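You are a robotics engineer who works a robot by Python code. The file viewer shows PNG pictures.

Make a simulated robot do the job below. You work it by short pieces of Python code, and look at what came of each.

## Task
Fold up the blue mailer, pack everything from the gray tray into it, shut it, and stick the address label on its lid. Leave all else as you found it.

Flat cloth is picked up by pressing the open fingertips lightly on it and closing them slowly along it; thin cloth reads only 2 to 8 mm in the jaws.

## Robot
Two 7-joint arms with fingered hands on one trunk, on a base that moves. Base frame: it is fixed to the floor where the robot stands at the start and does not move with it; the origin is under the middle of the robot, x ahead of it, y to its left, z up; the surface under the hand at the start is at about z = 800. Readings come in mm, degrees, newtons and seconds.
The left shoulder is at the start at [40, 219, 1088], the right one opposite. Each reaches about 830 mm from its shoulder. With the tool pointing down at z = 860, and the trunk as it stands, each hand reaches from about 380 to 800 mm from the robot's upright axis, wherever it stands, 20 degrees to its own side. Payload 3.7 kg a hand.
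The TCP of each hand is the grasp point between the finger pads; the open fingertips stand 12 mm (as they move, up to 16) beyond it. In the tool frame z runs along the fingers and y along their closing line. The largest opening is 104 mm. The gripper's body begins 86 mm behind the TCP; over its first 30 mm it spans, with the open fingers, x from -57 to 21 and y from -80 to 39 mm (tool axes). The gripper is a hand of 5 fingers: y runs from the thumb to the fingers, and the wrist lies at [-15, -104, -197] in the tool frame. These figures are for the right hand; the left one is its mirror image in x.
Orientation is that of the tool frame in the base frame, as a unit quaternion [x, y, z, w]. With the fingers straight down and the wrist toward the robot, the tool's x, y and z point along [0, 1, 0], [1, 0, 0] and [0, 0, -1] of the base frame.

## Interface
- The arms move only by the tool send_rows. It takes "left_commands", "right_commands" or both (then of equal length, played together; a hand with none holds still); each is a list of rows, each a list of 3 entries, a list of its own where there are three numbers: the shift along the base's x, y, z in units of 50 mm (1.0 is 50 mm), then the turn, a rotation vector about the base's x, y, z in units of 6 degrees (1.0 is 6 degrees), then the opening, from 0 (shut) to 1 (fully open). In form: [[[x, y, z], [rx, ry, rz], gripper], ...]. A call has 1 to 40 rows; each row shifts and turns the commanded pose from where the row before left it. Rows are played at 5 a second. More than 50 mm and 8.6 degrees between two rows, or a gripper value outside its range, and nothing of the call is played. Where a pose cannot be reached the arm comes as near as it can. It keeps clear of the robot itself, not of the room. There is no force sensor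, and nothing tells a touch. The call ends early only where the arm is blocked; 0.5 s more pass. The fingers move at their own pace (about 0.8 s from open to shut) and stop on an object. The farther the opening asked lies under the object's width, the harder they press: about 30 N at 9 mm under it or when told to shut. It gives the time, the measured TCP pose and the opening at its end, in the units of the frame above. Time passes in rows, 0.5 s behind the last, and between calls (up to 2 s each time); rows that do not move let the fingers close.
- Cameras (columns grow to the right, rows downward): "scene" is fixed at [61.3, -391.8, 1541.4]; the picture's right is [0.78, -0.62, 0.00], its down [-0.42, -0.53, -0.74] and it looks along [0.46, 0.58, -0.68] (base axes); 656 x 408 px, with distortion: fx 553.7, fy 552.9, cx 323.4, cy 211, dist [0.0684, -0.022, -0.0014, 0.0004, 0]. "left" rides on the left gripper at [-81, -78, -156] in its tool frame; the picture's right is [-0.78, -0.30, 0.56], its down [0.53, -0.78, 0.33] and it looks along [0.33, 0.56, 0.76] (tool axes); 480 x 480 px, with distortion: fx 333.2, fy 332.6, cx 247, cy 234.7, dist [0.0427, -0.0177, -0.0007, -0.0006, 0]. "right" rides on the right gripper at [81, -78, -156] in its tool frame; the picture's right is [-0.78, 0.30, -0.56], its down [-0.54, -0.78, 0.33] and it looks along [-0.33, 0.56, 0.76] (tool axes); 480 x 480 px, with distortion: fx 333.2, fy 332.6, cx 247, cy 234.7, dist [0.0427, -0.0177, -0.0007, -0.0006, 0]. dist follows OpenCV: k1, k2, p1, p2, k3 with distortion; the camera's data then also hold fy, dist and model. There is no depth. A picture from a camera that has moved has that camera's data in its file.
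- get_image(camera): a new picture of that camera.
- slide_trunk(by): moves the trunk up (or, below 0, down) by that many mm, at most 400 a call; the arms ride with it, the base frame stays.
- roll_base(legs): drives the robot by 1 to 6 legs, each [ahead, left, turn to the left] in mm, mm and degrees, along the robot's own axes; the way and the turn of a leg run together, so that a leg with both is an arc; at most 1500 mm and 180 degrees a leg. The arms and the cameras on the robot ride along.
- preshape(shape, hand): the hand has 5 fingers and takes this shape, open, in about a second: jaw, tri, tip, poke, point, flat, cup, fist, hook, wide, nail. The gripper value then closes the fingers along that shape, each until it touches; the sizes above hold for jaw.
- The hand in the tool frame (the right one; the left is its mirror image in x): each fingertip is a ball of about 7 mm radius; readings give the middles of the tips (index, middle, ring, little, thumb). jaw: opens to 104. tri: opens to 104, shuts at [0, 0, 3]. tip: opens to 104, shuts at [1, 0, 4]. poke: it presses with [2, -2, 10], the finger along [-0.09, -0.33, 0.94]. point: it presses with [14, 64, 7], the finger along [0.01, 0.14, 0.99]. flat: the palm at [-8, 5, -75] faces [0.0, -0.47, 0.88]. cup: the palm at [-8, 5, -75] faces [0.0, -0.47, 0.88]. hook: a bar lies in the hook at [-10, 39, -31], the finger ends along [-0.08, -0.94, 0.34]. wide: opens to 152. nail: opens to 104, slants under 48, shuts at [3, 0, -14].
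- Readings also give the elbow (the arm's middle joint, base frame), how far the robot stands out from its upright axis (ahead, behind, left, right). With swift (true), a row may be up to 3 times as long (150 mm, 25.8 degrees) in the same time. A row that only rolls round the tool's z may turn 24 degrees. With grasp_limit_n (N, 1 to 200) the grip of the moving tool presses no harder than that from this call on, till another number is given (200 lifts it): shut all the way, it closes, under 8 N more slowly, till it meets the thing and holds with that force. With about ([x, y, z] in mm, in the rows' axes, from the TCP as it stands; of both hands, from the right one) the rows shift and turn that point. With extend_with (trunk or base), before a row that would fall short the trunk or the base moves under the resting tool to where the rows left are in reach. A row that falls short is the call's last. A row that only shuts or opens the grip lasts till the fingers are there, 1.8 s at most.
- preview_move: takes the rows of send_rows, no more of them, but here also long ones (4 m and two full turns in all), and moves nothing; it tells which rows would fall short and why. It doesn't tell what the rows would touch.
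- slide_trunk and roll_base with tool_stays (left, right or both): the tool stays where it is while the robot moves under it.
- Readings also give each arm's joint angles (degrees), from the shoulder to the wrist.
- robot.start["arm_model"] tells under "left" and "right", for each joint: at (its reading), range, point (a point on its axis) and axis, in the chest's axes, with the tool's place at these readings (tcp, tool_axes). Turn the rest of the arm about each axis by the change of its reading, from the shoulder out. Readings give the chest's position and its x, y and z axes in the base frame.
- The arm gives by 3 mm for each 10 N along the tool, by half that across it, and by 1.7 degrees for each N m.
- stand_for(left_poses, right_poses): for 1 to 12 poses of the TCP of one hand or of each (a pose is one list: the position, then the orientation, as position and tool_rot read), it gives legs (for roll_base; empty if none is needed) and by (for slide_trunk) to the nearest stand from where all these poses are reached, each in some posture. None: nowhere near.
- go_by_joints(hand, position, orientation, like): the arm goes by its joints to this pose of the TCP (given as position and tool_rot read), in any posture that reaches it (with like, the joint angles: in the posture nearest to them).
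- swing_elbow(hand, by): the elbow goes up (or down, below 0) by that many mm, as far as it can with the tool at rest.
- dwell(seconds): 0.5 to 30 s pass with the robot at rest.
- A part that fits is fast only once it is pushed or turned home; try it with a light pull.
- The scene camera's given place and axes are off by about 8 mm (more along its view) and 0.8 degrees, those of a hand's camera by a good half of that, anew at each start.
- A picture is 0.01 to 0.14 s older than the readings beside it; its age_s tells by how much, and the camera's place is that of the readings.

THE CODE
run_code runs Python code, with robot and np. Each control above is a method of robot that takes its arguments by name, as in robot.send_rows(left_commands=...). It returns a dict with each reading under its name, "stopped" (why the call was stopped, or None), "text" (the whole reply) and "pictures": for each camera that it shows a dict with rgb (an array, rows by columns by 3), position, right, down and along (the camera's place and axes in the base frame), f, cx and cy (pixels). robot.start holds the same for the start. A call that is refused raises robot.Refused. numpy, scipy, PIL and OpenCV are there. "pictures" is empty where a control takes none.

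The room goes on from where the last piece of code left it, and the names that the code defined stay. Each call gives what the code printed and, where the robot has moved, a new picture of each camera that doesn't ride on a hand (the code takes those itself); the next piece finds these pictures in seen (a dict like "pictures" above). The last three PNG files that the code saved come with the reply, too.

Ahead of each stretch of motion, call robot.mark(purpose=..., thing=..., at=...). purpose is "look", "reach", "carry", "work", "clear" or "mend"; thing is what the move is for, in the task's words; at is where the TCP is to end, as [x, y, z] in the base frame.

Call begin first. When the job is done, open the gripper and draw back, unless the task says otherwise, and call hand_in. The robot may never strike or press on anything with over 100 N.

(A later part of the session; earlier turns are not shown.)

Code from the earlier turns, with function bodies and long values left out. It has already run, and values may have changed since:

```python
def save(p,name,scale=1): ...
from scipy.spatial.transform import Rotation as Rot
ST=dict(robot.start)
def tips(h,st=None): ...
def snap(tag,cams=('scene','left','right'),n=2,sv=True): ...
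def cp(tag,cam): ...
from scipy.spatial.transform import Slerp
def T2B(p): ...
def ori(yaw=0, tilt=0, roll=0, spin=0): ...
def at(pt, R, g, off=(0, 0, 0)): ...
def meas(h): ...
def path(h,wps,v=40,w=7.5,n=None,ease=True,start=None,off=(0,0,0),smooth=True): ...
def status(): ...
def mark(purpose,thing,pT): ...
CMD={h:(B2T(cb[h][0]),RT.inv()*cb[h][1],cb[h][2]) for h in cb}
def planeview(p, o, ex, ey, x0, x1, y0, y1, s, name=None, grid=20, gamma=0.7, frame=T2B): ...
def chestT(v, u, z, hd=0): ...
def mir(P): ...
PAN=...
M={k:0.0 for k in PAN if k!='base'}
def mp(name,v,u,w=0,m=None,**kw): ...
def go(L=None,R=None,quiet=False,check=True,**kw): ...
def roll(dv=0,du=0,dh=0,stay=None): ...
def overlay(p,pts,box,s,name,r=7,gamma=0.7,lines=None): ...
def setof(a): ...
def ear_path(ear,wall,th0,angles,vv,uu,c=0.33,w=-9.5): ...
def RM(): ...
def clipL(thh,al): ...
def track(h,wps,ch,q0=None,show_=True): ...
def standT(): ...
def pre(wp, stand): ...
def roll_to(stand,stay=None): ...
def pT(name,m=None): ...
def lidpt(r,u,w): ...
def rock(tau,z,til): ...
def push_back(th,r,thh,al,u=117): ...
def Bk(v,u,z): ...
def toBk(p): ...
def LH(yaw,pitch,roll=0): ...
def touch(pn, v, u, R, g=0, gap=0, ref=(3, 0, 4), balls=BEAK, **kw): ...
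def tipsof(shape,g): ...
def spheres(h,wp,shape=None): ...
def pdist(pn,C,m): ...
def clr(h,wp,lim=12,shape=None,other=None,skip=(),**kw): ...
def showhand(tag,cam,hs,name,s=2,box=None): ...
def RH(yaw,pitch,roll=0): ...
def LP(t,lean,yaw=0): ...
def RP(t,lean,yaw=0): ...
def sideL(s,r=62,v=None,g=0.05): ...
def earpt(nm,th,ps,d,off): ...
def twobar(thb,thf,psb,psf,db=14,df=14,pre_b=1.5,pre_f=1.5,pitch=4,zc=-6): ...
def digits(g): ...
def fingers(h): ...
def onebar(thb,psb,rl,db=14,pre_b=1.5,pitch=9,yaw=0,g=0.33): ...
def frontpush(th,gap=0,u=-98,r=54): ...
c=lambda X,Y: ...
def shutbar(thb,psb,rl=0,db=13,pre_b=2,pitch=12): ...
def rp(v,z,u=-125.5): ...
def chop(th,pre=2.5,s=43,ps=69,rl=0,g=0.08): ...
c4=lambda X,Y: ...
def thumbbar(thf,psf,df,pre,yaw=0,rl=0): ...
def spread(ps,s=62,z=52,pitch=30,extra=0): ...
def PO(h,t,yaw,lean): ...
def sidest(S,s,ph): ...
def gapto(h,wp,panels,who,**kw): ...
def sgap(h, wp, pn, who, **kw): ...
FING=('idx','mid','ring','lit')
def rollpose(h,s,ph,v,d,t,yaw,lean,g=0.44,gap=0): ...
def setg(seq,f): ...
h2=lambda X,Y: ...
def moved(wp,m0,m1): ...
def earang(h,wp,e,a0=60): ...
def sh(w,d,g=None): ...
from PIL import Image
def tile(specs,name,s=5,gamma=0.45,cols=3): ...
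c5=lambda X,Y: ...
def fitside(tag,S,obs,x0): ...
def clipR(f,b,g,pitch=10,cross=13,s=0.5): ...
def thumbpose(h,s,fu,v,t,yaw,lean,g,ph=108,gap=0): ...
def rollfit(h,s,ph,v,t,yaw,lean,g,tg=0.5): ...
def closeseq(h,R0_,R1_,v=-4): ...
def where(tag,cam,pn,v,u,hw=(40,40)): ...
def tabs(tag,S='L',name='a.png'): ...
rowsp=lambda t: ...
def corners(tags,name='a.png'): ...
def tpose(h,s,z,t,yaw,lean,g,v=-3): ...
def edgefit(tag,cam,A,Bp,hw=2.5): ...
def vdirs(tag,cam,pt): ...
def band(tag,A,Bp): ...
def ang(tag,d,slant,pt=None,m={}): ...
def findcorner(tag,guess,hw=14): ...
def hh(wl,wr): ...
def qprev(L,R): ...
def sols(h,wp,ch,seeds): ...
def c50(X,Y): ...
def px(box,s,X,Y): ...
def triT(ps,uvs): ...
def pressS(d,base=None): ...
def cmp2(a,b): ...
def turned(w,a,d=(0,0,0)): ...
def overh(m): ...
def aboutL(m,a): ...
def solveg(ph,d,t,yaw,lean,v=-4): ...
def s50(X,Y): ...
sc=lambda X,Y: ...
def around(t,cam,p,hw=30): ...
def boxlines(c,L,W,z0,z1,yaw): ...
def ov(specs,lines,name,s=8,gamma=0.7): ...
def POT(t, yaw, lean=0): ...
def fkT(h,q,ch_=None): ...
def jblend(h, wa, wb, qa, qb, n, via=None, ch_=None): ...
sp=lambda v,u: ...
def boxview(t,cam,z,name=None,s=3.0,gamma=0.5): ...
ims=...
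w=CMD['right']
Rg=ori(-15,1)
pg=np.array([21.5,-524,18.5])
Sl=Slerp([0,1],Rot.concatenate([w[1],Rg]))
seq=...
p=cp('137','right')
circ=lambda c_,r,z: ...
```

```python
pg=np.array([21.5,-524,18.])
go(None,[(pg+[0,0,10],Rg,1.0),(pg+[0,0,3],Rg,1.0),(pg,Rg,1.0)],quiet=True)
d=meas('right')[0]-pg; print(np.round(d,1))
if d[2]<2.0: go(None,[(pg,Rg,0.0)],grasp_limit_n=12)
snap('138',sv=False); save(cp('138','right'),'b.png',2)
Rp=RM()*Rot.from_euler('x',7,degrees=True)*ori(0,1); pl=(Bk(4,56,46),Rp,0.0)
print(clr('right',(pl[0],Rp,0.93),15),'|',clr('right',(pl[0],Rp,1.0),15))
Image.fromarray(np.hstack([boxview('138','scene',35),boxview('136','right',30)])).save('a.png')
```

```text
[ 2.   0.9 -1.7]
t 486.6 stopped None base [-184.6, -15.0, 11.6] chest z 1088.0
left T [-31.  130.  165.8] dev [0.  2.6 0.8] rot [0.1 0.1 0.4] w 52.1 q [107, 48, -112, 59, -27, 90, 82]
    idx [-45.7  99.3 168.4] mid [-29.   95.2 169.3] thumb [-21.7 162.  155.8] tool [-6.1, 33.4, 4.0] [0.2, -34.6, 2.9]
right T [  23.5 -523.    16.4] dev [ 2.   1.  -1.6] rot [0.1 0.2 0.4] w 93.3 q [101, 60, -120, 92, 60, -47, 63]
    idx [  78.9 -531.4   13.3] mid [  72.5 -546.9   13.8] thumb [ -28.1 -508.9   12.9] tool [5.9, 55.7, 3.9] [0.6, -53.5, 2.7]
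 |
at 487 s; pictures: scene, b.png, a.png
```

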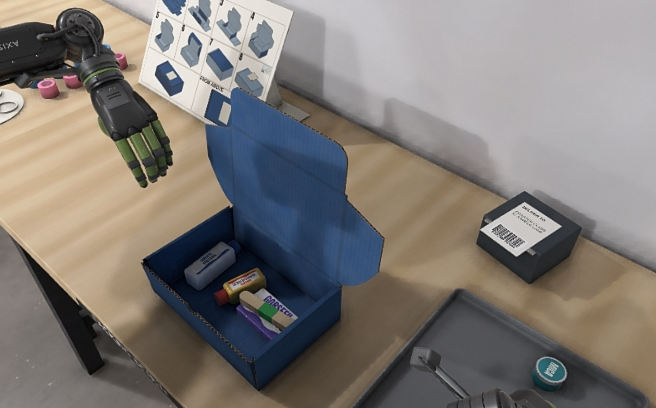

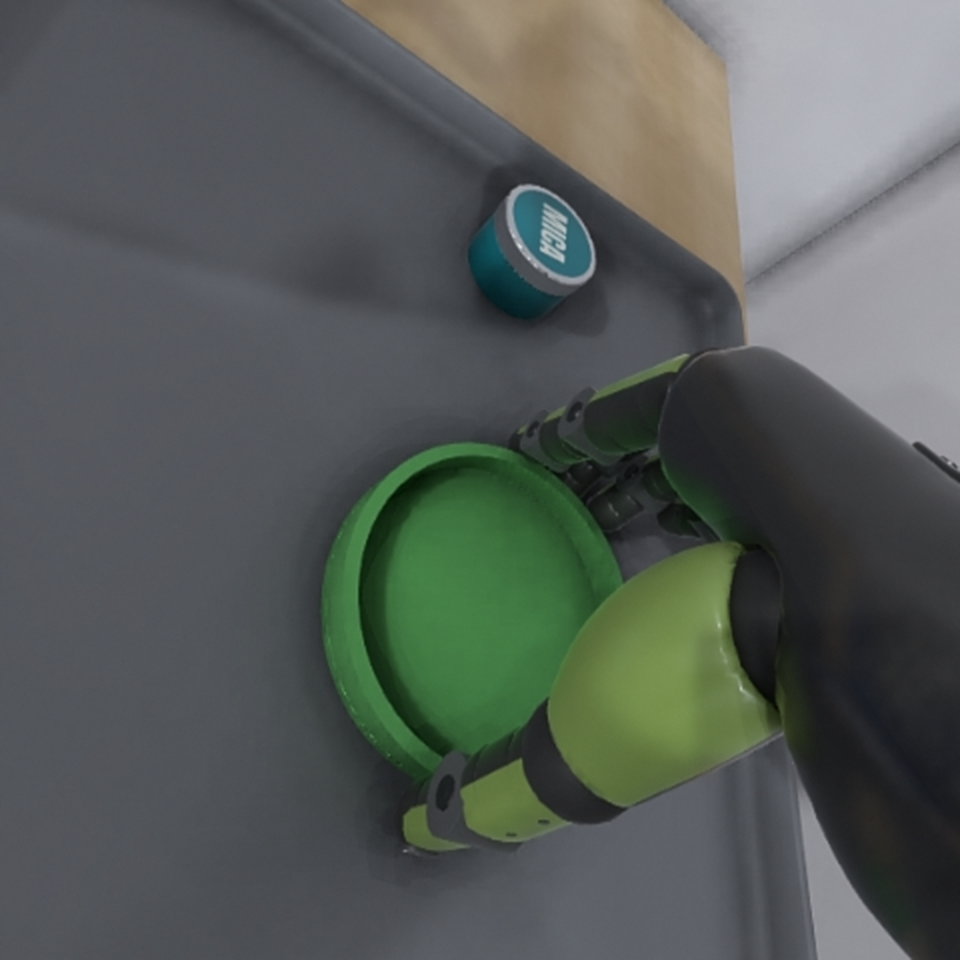

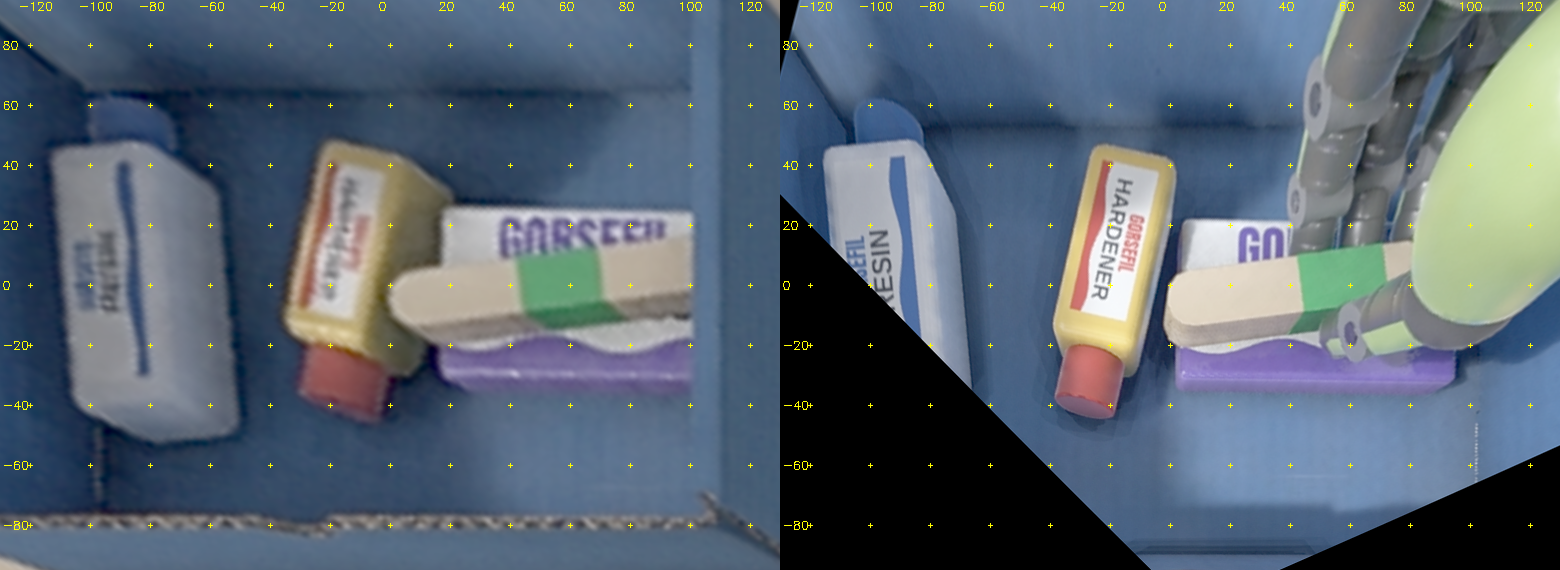

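```python
Rp=RM()*Rot.from_euler('x',5,degrees=True)*ori(0,1); pl=(Bk(4,57,49),Rp,0.0); w=CMD['right']; Sl=Slerp([0,1],Rot.concatenate([Rg,Rp]))
sC=path('right',[sh(w,(-2,6,42)),(np.array([-15,-430,106.]),Sl(0.3),0),(Bk(-8,-190,122),Sl(0.8),0),(Bk(-2,5,118),Rp,0),(Bk(3,54,88),Rp,0),sh(pl,(0,0,13))],v=45)+[sh(pl,(0,0,4)),pl]
print([clr('right',(x[0],x[1],0.93),14,other=CMD['left']) for x in sC],len(sC))
mark('carry','green mould',pl[0])
go(None,sC)
snap('139',sv=False); save(cp('139','right'),'b.png',2)
Image.fromarray(np.hstack([planeview(cp(t,'right'),(0,0,29),(0,-1,0),(1,0,0),480,570,110,200,4,grid=10) for t in('138','132','137')]+[planeview(cp('139','scene'),(0,0,29),(0,-1,0),(1,0,0),480,570,110,200,4,grid=10)])).save('a.png')
```

```text
['TRAY:idx6 -7', '', '', '', '', '', '', '', '', '', '', '', '', '', '', '', ''] 17
t 490.4 stopped None base [-184.6, -15.0, 11.6] chest z 1087.0
left T [-31.9 131.9 166.1] dev [-0.8  4.4  1.1] rot [-0.   0.1  0.3] w 52.1 q [107, 48, -112, 60, -27, 90, 82]
    idx [-46.6 101.1 168.8] mid [-29.9  97.  169.6] thumb [-22.5 163.7 156.1] tool [-6.1, 33.4, 4.0] [0.2, -34.6, 2.9]
right T [-25.3 -34.   49.2] dev [-1.1  2.1  0.2] rot [-0.2  0.3  0.4] w 90.0 q [98, -1, -108, 84, 60, -70, 100]
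    idx [ 28.9 -30.5  46.3] mid [ 27.4 -47.4  45.6] thumb [-76.1 -31.1  45.8] tool [6.3, 53.9, 4.1] [-0.3, -50.9, 2.8]
at 490 s; pictures: scene, b.png, a.png
```

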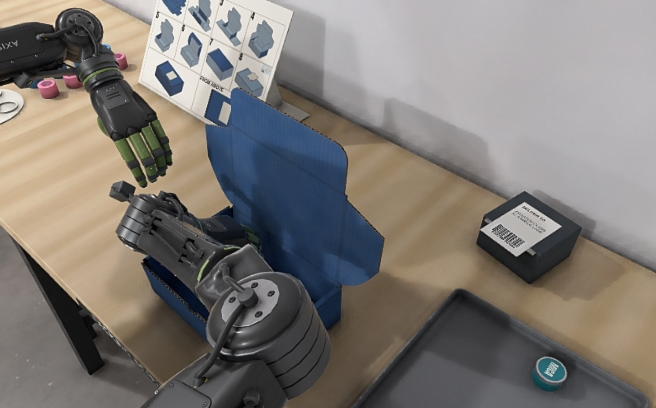

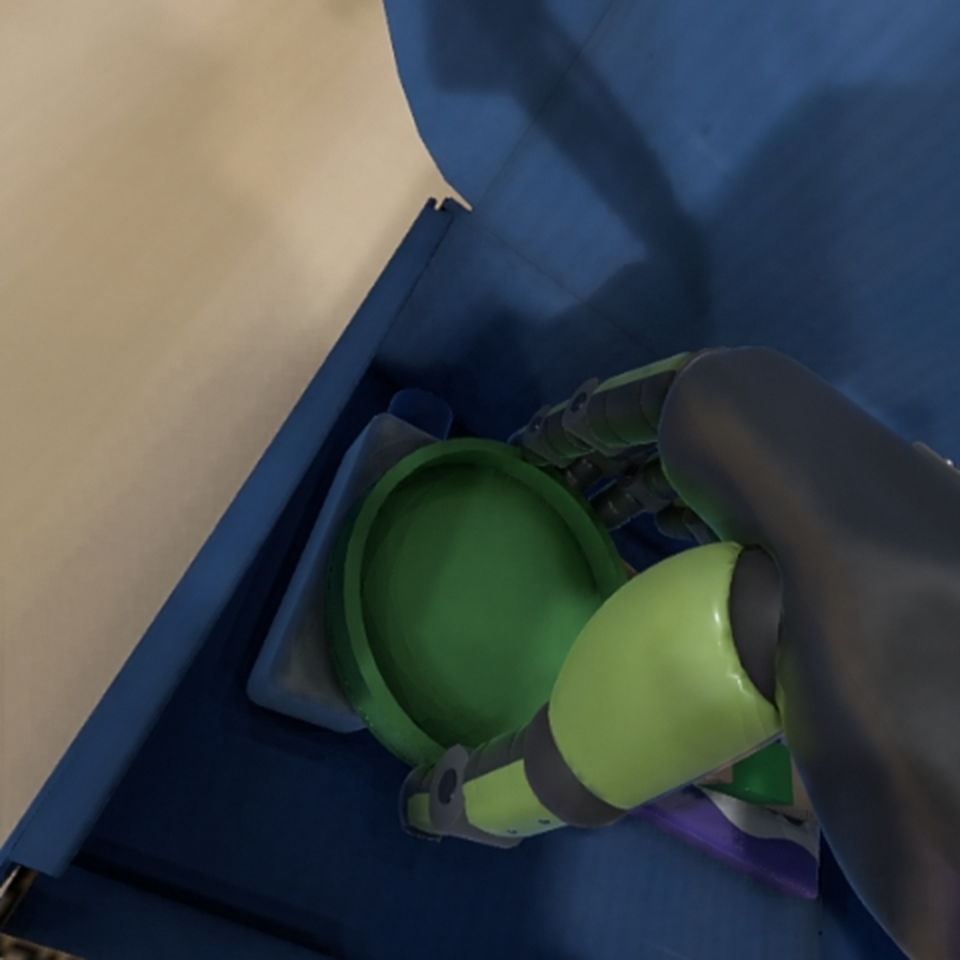

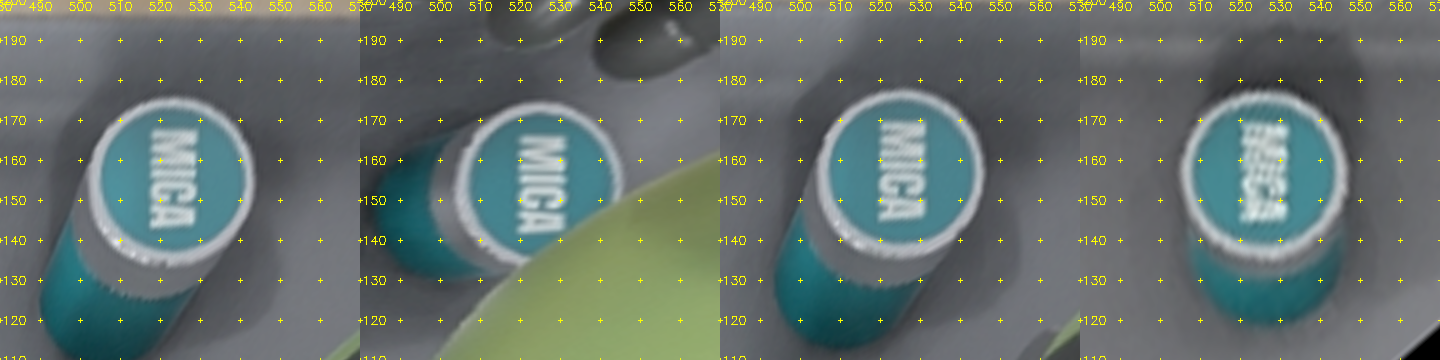

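```python
w=CMD['right']; Rg=ori(-18,4); pg=np.array([154.5,-524.5,20.5]); Sl=Slerp([0,1],Rot.concatenate([w[1],Rg]))
mark('reach','mica jar',pg)
seq=[(w[0],w[1],1.0)]*2+path('right',[(Bk(3,55,85),w[1],1.0),(Bk(-6,5,113),w[1],0.95),(Bk(-8,-215,116),Sl(0.5),0.7),(np.array([70,-455,100.]),Rg,0.62),(pg+[-6,4,38],Rg,0.62),(pg,Rg,0.62)],v=46,start=(w[0],w[1],1.0))
print([clr('right',x,12,other=CMD['left']) for x in seq],len(seq))
go(None,seq+[(pg,Rg,0.0)],grasp_limit_n=14)
snap('140',sv=False); save(cp('140','right'),'b.png',2)
Image.fromarray(np.hstack([boxview('140','scene',48)])).save('a.png')
```

```text
['', '', '', '', '', '', '', '', '', '', '', '', '', '', '', '', 'TRAY:th6 -7', 'BENCH:th6 8, TRAY:th5 -10'] 18
Traceback (most recent call last):
  File "code265", line 5, in <module>
    go(None,seq+[(pg,Rg,0.0)],grasp_limit_n=14)
    ~~^^^^^^^^^^^^^^^^^^^^^^^^^^^^^^^^^^^^^^^^^
  File "code27", line 11, in go
    r=upd(robot.send_rows(**k,**kw))
          ~~~~~~~~~~~~~~~^^^^^^^^^^
Refused: row 13 steps farther than a row can; nothing moved
at 490 s; pictures: scene
```

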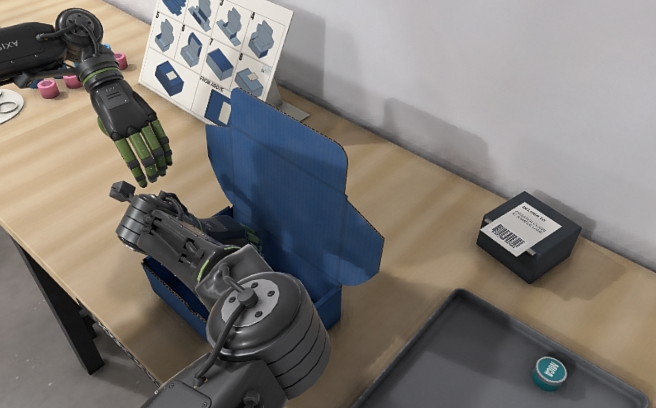

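```python
seq=[(w[0],w[1],1.0)]*2+path('right',[(Bk(3,55,85),w[1],1.0),(Bk(-6,5,113),w[1],0.95),(Bk(-8,-215,116),Sl(0.5),0.7),(np.array([70,-455,100.]),Rg,0.62),(pg+[-6,4,38],Rg,0.62),(pg,Rg,0.62)],v=42,start=(w[0],w[1],1.0))
go(None,seq+[(pg,Rg,0.0)],grasp_limit_n=14)
snap('140',sv=False); save(cp('140','right'),'b.png',2)
Image.fromarray(np.hstack([boxview('140','scene',48)])).save('a.png')
```

```text
t 497.9 stopped None base [-184.6, -15.0, 11.6] chest z 1089.5
left T [-31.6 130.4 166.8] dev [-0.5  2.9  1.8] rot [0.1 0.1 0.4] w 52.1 q [106, 48, -112, 60, -27, 90, 82]
    idx [-46.2  99.6 169.4] mid [-29.5  95.5 170.3] thumb [-22.2 162.3 156.8] tool [-6.1, 33.4, 4.0] [0.2, -34.6, 2.9]
right T [ 154.4 -524.4   21.5] dev [-0.1  0.1  1. ] rot [-0.   0.2  0.4] w 30.6 q [90, 38, -109, 51, 74, -42, 45]
    idx [ 177.4 -525.1   19.1] mid [ 171.5 -541.1   19. ] thumb [ 129.9 -516.6   16.4] tool [6.3, 22.0, 3.9] [0.0, -26.0, 3.4]
at 498 s; pictures: scene, b.png, a.png
```

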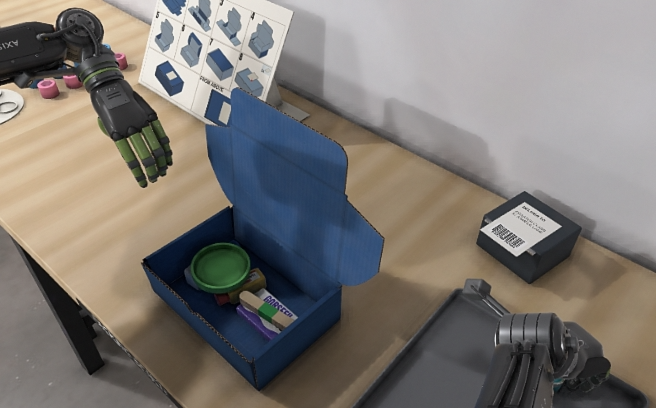

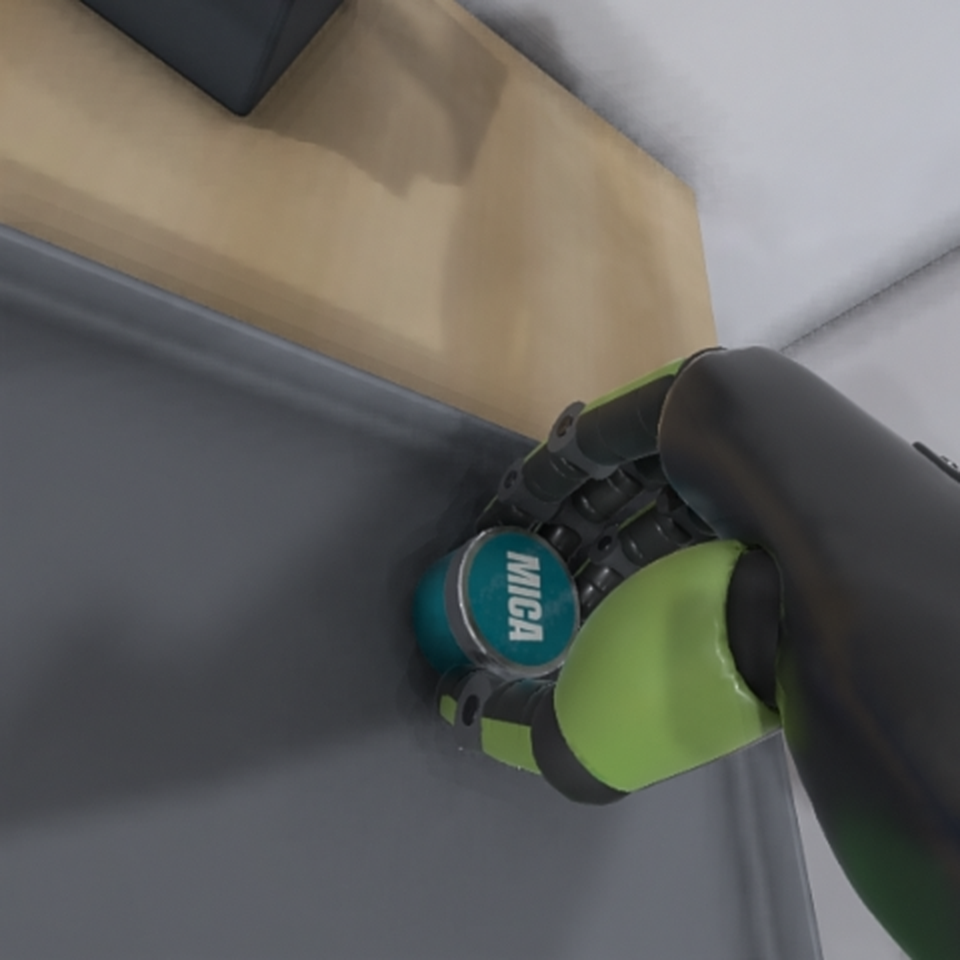

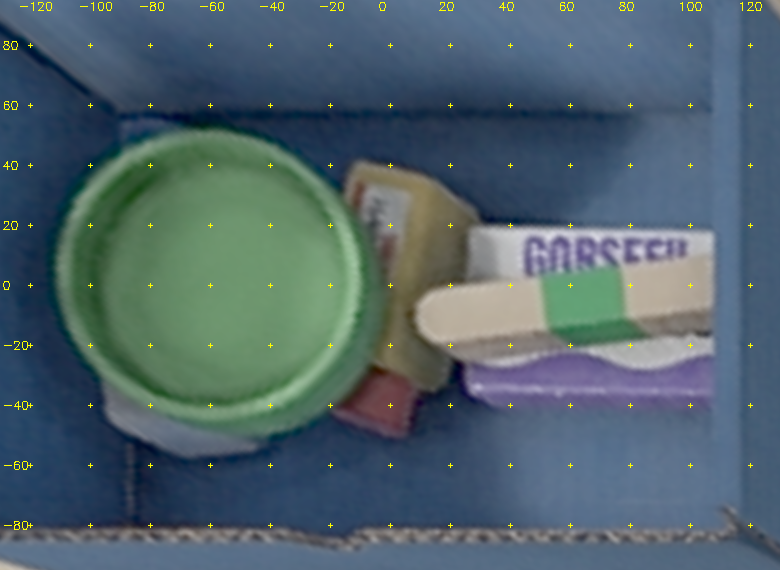

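```python
Rp=RM()*Rot.from_euler('x',5,degrees=True)*ori(0,4); pl=(Bk(4,58,57.5),Rp,0.0); w=CMD['right']; Sl=Slerp([0,1],Rot.concatenate([Rg,Rp]))
sC=path('right',[sh(w,(-6,5,42)),(np.array([70,-450,108.]),Sl(0.3),0),(Bk(-5,-215,124),Sl(0.8),0),(Bk(0,5,120),Rp,0),(Bk(4,55,94),Rp,0),sh(pl,(0,0,13))],v=42)+[sh(pl,(0,0,4)),pl]
print([clr('right',(x[0],x[1],0.35),14,other=CMD['left']) for x in sC],len(sC))
mark('carry','mica jar',pl[0])
go(None,sC)
snap('141',sv=True)
```

```text
['TRAY:th6 -7', '', '', '', '', '', '', '', '', '', '', '', '', '', '', '', '', '', ''] 19
t 502.7 stopped None base [-184.6, -15.0, 11.6] chest z 1087.9
left T [-30.9 130.5 165.5] dev [0.1 3.1 0.5] rot [-0.   0.2  0.4] w 52.1 q [106, 48, -112, 60, -27, 90, 82]
    idx [-45.6  99.8 168.2] mid [-28.9  95.7 169. ] thumb [-21.6 162.4 155.5] tool [-6.1, 33.4, 4.0] [0.2, -34.6, 2.9]
right T [-24.2 -33.6  55.9] dev [-0.1  1.5 -1.6] rot [-0.3  0.2  0.4] w 30.5 q [98, -1, -108, 86, 56, -72, 102]
    idx [ -1.  -27.8  54.1] mid [ -3.4 -45.3  52.6] thumb [-48.8 -32.   51.1] tool [6.9, 22.7, 3.9] [-0.1, -24.9, 3.1]
at 503 s; pictures: scene, scene.png, left.png, right.png
```

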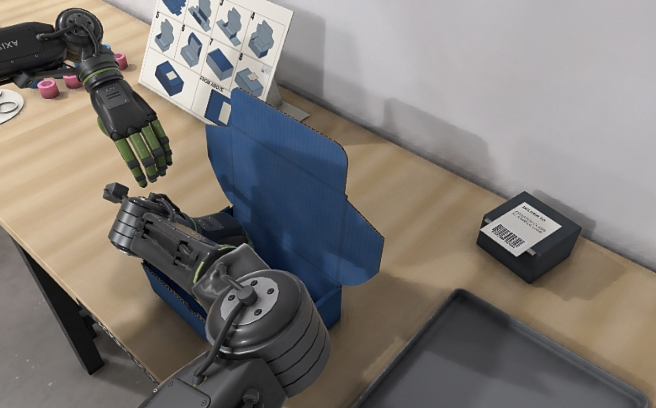

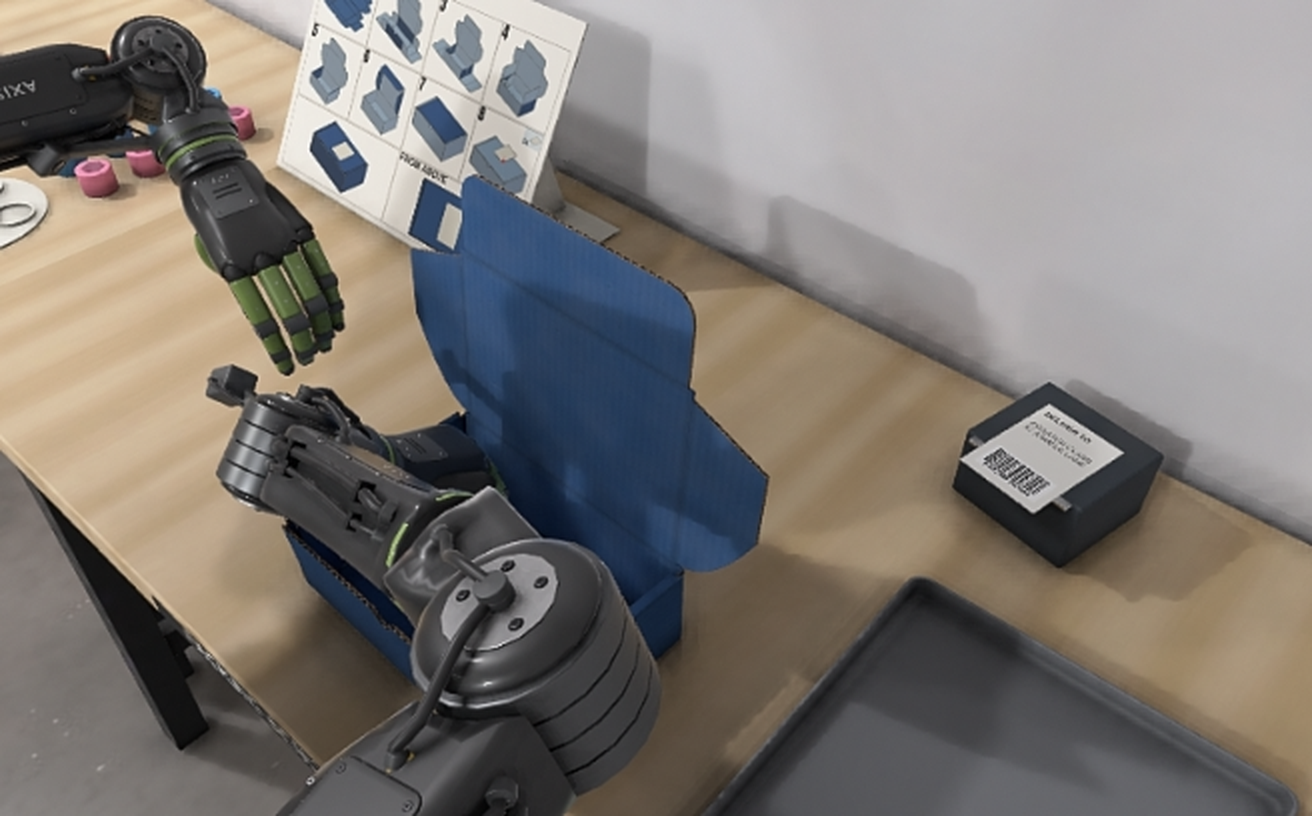

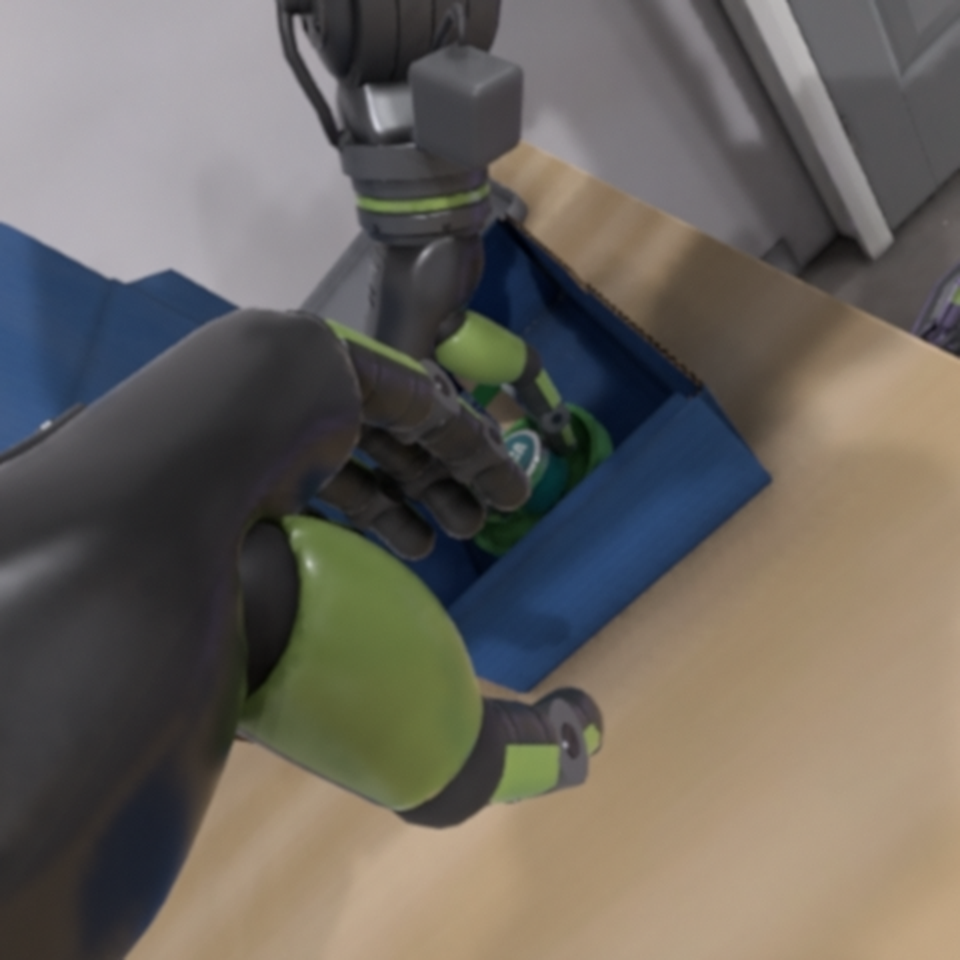

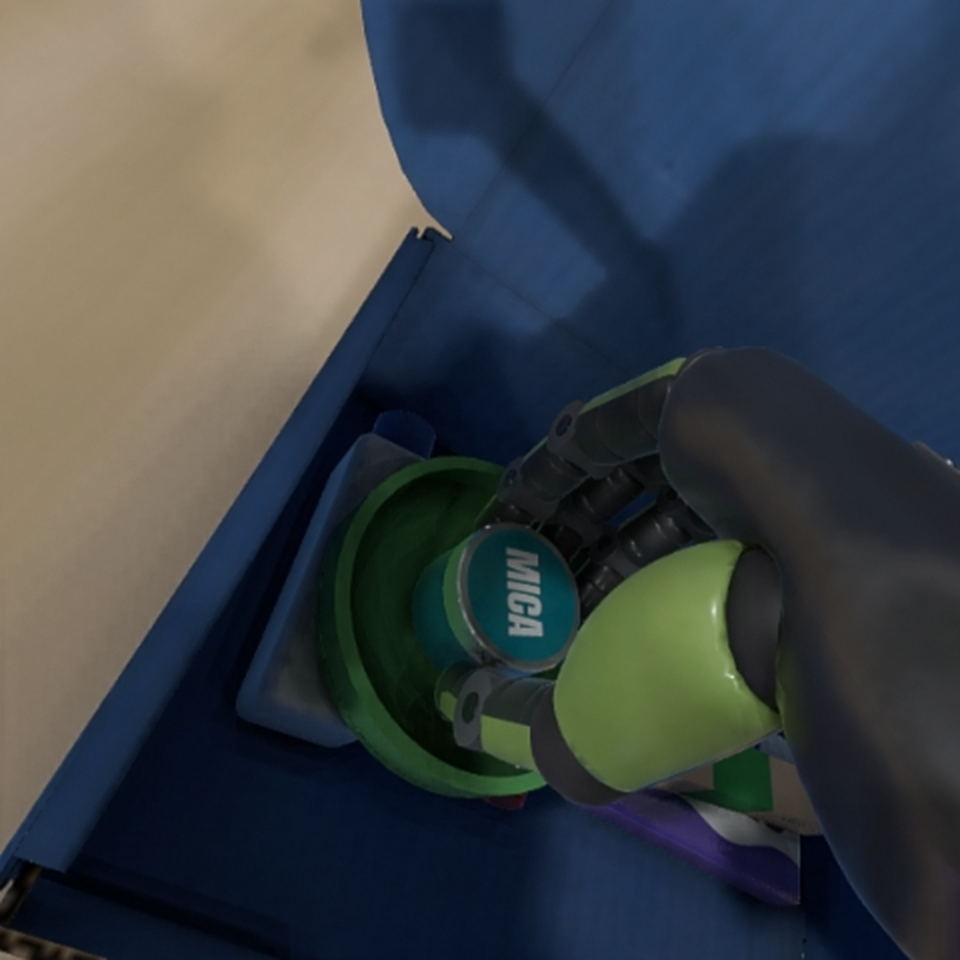

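```python
print(np.round(LH(0,60,0).as_matrix(),2)); print(np.round(RH(0,60,0).as_matrix(),2))
def lidrot(lid):
    return Rot.from_matrix(pT('lid',{**M,'lid':lid})[0]@pT('lid',{**M,'back':90,'lid':0})[0].T)
def flapR(h,psi,lid,pitch=60,out=0):
    sg=1 if h=='left' else -1; B=(LH if h=='left' else RH)(0,pitch,0)
    return lidrot(lid)*RM()*Rot.from_euler('x',-sg*out,degrees=True)*Rot.from_euler('z',sg*psi,degrees=True)*RM().inv()*B
def flapwp(h,psi,phi,lid,g,r=38,s=125,pitch=60,out=0,mode='pinch'):
    sg=1 if h=='left' else -1; F='flL' if h=='left' else 'flR'; R=flapR(h,psi,lid,pitch,out); st={F:phi,'lid':lid}
    if mode=='pinch': return (mp(F,163.5+s,sg*(120.5+r),0,**st),R,g),st
    tip=tipsof('jaw',g)[0]*[-sg,1,1]; p=mp(F,163.5+s,sg*(120.5+r),0,**st); n=mp(F,163.5+s,sg*(120.5+r),-1,**st)-p; o=25
    for k in range(25): o-=0.8*gapto(h,at(p+n*o,R,g,tip),[F],FING,**st)
    return at(p+n*o,R,g,tip),st
l0=M['lid']; lE=90-35+(90-M['back'])
def flapseq(h,pitch=60,psi=55,out=0):
    S=[flapwp(h,a,a,l0,0,pitch=pitch) for a in(0,psi/2,psi)]
    S+=[flapwp(h,psi+3,psi+15,l0,0.2,r=35,s=128,pitch=pitch,out=out*0.5,mode='push'),flapwp(h,psi+5,95,l0,0.3,r=35,s=128,pitch=pitch,out=out,mode='push')]
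    S+=[flapwp(h,psi+5,95,l0+(lE-l0)*f,0.3,r=35,s=128,pitch=pitch,out=out,mode='push') for f in(0.33,0.66,1)]
    return S
SR,SL=flapseq('right'),flapseq('left')
for (a,st),(b,st2) in zip(SR,SL): print({k:round(v) for k,v in st.items()},np.round(toBk(a[0])),clr('right',a,12,other=b,**{**st,**st2}),hh(b,a))
for dv in(0,-70):
    ch2=chestT(standT()[0]+dv,standT()[1],1089,standT()[2]); print('stand',dv)
    track('right',[w for w,_ in SR],ch2,q0=[97,31,-81,90,59,-82,61]); track('left',[w for w,_ in SL],ch2,q0=[97,31,-81,90,59,-82,61])
```

```text
[[ 0.05  1.   -0.03]
 [ 0.86 -0.06 -0.5 ]
 [-0.5  -0.   -0.87]]
[[ 0.05  1.    0.03]
 [ 0.86 -0.06  0.5 ]
 [ 0.5   0.   -0.87]]
{'flR': 0, 'lid': 0} [ 101. -158.  203.] flR:mid6 -1 (288, 'cam', 'cam')
{'flR': 28, 'lid': 0} [  84. -154.  205.] flR:mid6 -1 (198, 'cam', 'cam')
{'flR': 55, 'lid': 0} [  70. -142.  206.] flR:mid6 -1 (107, 'cam', 'cam')
{'flR': 70, 'lid': 0} [  56. -129.  210.] flR:idx6 0 (74, 'cam', 'cam')
{'flR': 95, 'lid': 0} [  49. -109.  211.] flR:idx6 -0, HAND:cam-cam 31 (31, 'cam', 'cam')
{'flR': 95, 'lid': 20} [   7. -109.  189.] flR:idx6 -0, HAND:cam-cam 31 (31, 'cam', 'cam')
{'flR': 95, 'lid': 39} [ -25. -109.  154.] flR:idx6 -0, HAND:cam-cam 31 (31, 'cam', 'cam')
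{'flR': 95, 'lid': 59} [ -44. -109.  109.] front:th2 11, flR:idx6 0, eFR:ring6 11, sR:ring6 10, tR:ring6 10, HAND:cam-cam 31 (31, 'cam', 'cam')
stand 0
r [ 81  36 -60  84  72 -72  58] err 0.0 margin 43 elbow [-248. -534.  260.] wrist [ -38. -363.  374.]
r [ 78  30 -56  97  47 -93  92] err 0.0 margin 22 elbow [-236. -510.  241.] wrist [ -91. -294.  379.]
r [  80   19  -60   95   35 -115  117] err 0.0 margin 0 elbow [-210. -450.  249.] wrist [-107. -209.  381.]
r [  88   19  -69   95   44 -115  128] err 0.0 margin 0 elbow [-207. -448.  284.] wrist [-118. -187.  385.]
r [  91   16  -74   93   48 -115  134] err 0.0 margin 0 elbow [-203. -432.  303.] wrist [-123. -162.  385.]
r [  95   19  -92  115   39 -115  160] err 0.0 margin 0 elbow [-208. -449.  317.] wrist [-215. -156.  308.]
r [  91   21 -107  125   14 -115  172] err 32.0 margin 0 elbow [-211. -461.  287.] wrist [-260. -181.  213.]
r [  45   18  -90  114  -55 -115  147] err 0.0 margin 0 elbow [-296. -444.   73.] wrist [-299. -151.   81.]
l [ 81  41 -55  71  84 -73  33] err 0.0 margin 42 elbow [-258.  270.  261.] wrist [ -5. 176. 374.]
l [ 76  43 -52  92  58 -82  74] err 0.0 margin 33 elbow [-268.  279.  243.] wrist [-66. 115. 379.]
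l [  74   33  -50   98   37 -106  101] err 0.0 margin 9 elbow [-240.  235.  229.] wrist [-92.  32. 381.]
l [  72   29  -46  101   32 -113  102] err 0.0 margin 2 elbow [-232.  215.  215.] wrist [-106.   12.  385.]
l [  76   28  -52  102   35 -115  109] err 0.0 margin 0 elbow [-226.  210.  231.] wrist [-114.  -13.  385.]
l [  56   32  -47  126    9 -112  114] err 0.0 margin 3 elbow [-270.  230.  146.] wrist [-206.   -7.  308.]
l [ 32  35 -48 135 -25 -96 120] err 0.0 margin 9 elbow [-353.  243.   69.] wrist [-267.   -3.  203.]
l [ 21  40 -61 126 -59 -83 148] err 0.0 margin 18 elbow [-407.  266.   56.] wrist [-290.   -2.   81.]
stand -70
r [ 85  24 -59  59  73 -69  44] err 0.0 margin 46 elbow [-288. -480.  273.] wrist [ -38. -363.  374.]
r [ 81  23 -57  77  46 -84  83] err 0.0 margin 31 elbow [-287. -473.  253.] wrist [ -91. -294.  379.]
r [  80   12  -56   75   27 -105  107] err 0.0 margin 10 elbow [-272. -413.  249.] wrist [-107. -209.  381.]
r [  79    8  -53   76   22 -111  108] err 0.0 margin 4 elbow [-270. -393.  241.] wrist [-118. -187.  385.]
r [  78    4  -51   74   18 -114  109] err 0.0 margin 1 elbow [-269. -369.  238.] wrist [-123. -162.  385.]
r [  63    8  -54  101   -4 -114  116] err 0.0 margin 1 elbow [-296. -393.  155.] wrist [-215. -156.  308.]
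r [  48   12  -62  111  -31 -105  125] err 0.0 margin 10 elbow [-345. -412.   85.] wrist [-276. -152.  203.]
r [ 40  16 -75 103 -56 -98 146] err 0.0 margin 17 elbow [-379. -432.   56.] wrist [-299. -151.   81.]
l [ 87  25 -53  39  81 -73  16] err 0.0 margin 37 elbow [-284.  196.  287.] wrist [ -5. 176. 374.]
l [ 80  32 -52  70  55 -77  63] err 0.0 margin 38 elbow [-304.  232.  253.] wrist [-66. 115. 379.]
l [ 78  26 -52  79  34 -96  93] err 0.0 margin 19 elbow [-289.  199.  243.] wrist [-92.  32. 381.]
l [  76   24  -49   82   29 -102   96] err 0.0 margin 13 elbow [-286.  187.  234.] wrist [-106.   12.  385.]
l [  75   20  -47   83   25 -107   98] err 0.0 margin 8 elbow [-281.  169.  227.] wrist [-114.  -13.  385.]
l [  56   26  -43  110    6 -102  106] err 0.0 margin 13 elbow [-328.  202.  141.] wrist [-206.   -7.  308.]
l [ 34  28 -41 122 -22 -85 115] err 0.0 margin 22 elbow [-406.  213.   61.] wrist [-267.   -3.  203.]
l [ 23  33 -51 114 -56 -71 147] err 0.0 margin 25 elbow [-459.  235.   42.] wrist [-290.   -2.   81.]
at 503 s; pictures: none, as the robot has not moved
```

```python
import inspect
status()
print(M)
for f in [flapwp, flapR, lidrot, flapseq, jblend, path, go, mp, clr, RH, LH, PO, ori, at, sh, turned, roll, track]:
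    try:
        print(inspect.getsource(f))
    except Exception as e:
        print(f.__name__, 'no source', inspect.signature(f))
```

```text
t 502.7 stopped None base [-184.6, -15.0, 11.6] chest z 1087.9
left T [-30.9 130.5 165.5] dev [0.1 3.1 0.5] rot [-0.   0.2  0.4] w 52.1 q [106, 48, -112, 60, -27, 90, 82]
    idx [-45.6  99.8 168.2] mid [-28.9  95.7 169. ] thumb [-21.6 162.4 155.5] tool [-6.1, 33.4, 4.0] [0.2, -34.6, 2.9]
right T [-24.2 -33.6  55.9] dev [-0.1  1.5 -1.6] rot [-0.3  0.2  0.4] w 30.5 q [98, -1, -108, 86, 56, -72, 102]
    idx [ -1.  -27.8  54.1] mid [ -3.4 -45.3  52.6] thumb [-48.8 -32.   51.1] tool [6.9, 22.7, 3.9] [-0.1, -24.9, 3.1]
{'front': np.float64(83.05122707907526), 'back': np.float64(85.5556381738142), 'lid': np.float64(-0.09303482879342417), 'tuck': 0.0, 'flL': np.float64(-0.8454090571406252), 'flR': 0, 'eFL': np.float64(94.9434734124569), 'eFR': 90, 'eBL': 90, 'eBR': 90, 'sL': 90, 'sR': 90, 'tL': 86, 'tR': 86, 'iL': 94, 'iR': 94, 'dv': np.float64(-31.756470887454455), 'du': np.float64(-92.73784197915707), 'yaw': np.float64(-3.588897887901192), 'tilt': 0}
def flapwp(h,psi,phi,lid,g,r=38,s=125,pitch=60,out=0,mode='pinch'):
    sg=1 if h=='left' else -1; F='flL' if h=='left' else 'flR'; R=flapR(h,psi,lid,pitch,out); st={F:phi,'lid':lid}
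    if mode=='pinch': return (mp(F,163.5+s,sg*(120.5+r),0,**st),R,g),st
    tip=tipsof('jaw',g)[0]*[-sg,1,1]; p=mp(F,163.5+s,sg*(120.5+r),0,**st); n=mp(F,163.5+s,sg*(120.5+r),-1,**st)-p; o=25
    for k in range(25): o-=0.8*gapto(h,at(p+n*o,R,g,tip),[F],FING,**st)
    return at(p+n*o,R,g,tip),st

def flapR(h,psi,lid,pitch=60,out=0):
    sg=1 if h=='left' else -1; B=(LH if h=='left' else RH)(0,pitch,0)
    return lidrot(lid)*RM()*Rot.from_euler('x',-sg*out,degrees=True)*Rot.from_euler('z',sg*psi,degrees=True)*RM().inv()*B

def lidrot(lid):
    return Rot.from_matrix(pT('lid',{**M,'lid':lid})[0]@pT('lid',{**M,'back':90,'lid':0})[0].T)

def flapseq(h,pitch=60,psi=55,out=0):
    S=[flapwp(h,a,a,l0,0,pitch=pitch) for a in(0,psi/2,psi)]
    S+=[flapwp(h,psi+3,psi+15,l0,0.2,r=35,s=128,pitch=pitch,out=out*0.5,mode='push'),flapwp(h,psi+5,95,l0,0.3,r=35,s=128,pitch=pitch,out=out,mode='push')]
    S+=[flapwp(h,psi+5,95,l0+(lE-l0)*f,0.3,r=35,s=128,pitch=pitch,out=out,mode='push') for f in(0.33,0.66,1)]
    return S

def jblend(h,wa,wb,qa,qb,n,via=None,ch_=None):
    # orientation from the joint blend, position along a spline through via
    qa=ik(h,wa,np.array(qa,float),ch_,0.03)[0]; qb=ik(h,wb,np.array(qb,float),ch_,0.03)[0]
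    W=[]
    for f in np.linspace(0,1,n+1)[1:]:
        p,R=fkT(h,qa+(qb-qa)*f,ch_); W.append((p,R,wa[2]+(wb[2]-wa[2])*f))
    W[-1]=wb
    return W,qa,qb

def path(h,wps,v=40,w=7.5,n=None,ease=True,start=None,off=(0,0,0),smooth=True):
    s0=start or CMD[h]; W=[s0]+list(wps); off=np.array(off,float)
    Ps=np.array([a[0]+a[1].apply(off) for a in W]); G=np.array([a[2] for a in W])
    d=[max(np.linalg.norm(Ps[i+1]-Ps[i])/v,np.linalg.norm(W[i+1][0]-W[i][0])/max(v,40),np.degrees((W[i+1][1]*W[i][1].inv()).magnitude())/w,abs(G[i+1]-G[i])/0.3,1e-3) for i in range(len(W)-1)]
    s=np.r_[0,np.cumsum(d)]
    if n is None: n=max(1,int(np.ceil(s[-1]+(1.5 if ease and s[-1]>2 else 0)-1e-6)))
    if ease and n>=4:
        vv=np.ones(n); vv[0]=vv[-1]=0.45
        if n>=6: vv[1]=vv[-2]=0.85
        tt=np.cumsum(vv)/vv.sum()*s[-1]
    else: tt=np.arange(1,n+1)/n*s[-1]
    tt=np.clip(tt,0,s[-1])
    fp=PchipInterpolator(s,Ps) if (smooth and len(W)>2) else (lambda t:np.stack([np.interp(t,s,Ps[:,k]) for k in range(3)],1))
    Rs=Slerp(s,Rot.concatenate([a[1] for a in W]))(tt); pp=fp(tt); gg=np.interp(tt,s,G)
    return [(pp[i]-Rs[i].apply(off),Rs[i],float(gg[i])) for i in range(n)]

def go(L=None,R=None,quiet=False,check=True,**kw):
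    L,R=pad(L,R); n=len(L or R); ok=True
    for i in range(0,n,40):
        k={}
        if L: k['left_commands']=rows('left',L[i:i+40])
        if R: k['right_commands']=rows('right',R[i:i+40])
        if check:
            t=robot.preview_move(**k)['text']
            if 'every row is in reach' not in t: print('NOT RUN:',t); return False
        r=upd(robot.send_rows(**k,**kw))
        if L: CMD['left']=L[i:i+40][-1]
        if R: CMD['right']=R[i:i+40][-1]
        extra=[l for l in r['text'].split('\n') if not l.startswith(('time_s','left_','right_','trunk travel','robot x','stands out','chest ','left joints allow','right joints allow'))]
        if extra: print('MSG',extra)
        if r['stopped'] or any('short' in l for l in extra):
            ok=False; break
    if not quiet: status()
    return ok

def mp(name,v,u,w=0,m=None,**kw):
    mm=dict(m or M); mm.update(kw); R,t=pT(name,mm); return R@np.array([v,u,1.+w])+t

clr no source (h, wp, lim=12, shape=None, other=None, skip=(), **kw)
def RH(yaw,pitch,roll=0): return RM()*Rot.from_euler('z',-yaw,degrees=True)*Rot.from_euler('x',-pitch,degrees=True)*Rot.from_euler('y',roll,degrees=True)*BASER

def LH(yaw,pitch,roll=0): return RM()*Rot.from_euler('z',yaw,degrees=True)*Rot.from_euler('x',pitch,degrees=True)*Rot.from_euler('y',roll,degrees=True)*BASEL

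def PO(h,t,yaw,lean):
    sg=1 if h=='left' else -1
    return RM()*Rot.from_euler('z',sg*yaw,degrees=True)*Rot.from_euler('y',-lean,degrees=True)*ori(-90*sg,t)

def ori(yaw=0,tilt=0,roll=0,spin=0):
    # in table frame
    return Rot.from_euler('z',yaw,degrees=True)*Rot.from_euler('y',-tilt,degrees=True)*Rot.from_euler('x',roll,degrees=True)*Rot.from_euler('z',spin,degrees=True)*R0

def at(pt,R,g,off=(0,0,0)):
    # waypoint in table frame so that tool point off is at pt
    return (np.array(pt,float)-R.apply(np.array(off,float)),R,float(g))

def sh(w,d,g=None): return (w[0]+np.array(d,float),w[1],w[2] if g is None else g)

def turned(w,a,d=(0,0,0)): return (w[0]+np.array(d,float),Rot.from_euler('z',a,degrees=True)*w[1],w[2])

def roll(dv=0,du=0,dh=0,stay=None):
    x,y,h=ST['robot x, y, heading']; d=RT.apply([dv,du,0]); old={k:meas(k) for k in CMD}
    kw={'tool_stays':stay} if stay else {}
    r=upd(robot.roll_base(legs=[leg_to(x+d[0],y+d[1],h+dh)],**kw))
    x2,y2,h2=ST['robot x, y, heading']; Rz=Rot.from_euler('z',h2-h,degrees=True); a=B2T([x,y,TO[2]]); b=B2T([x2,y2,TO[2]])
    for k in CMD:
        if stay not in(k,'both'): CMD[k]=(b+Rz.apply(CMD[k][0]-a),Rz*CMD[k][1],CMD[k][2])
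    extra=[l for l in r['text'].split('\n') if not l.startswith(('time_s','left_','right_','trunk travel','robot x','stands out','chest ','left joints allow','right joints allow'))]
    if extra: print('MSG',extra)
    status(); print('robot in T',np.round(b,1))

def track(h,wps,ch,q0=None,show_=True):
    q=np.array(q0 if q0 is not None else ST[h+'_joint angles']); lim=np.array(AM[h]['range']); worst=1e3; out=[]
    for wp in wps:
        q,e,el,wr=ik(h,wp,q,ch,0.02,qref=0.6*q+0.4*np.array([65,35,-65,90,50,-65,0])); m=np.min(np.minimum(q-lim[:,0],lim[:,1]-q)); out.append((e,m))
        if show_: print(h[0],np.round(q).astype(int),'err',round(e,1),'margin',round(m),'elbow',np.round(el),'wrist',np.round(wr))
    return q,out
at 503 s; pictures: none, as the robot has not moved
```

```python
print(PAN)
print(l0,lE)
snap('142')
```

```text
{'base': (None, None, None, [(-85.5, -132.5), (85.5, -132.5), (85.5, 132.5), (-85.5, 132.5)]), 'front': ('base', (-85.5, 0), (0, 1), [(-85.5, -129.5), (-163.5, -129.5), (-163.5, -11.5), (-156, -8), (-152.5, 0), (-156, 8), (-163.5, 11.5), (-163.5, 129.5), (-85.5, 129.5)]), 'back': ('base', (85.5, 0), (0, -1), [(85.5, -129.5), (163.5, -129.5), (163.5, 129.5), (85.5, 129.5)]), 'lid': ('back', (163.5, 0), (0, -1), [(163.5, -120.5), (331, -120.5), (331, 120.5), (163.5, 120.5)]), 'tuck': ('lid', (331, 0), (0, -1), [(331, -116), (388, -116), (400, -111), (404.5, -100), (404.5, 100), (400, 111), (388, 116), (331, 116)]), 'flL': ('lid', (0, 120.5), (1, 0), [(166, 120.5), (168, 131), (173, 141), (186, 157), (202, 169), (220, 180), (238.5, 190), (301.5, 190), (325, 120.5)]), 'flR': ('lid', (0, -120.5), (-1, 0), [(166, -120.5), (168, -131), (173, -141), (186, -157), (202, -169), (220, -180), (238.5, -190), (301.5, -190), (325, -120.5)]), 'eFL': ('front',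 (0, 129.5), (1, 0), [(-89, 129.5), (-89, 206), (-92, 210), (-146, 210), (-158.3, 185.5), (-162, 129.5)]), 'eFR': ('front', (0, -129.5), (-1, 0), [(-89, -129.5), (-89, -206), (-92, -210), (-146, -210), (-158.3, -185.5), (-162, -129.5)]), 'eBL': ('back', (0, 129.5), (1, 0), [(89, 129.5), (89, 206), (92, 210), (146, 210), (158.3, 185.5), (162, 129.5)]), 'eBR': ('back', (0, -129.5), (-1, 0), [(89, -129.5), (89, -206), (92, -210), (146, -210), (158.3, -185.5), (162, -129.5)]), 'sL': ('base', (0, 132.5), (1, 0), [(-86.5, 132.5), (-86.5, 210), (86.5, 210), (86.5, 132.5)]), 'sR': ('base', (0, -132.5), (-1, 0), [(-86.5, -132.5), (-86.5, -210), (86.5, -210), (86.5, -132.5)]), 'tL': ('sL', (0, 210), (1, 0), [(-83, 210), (-83, 216.5), (83, 216.5), (83, 210)]), 'tR': ('sR', (0, -210), (-1, 0), [(-83, -210), (-83, -216.5), (83, -216.5), (83, -210)]), 'iL': ('tL', (0, 216.5), (1, 0), [(-83, 216.5), (-79.6, 293), (-62, 293), (-60, 296.5), (-31, 296.5), (-29, 293), (29, 293), (31, 296.5), (60, 296.5), (62, 293), (79.6, 293), (83, 216.5)]), 'iR': ('tR', (0, -216.5), (-1, 0), [(-83, -216.5), (-79.6, -293), (-62, -293), (-60, -296.5), (-31, -296.5), (-29, -293), (29, -293), (31, -296.5), (60, -296.5), (62, -293), (79.6, -293), (83, -216.5)])}
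-0.09303482879342417 59.4443618261858
at 503 s; pictures: scene.png, left.png, right.png
```

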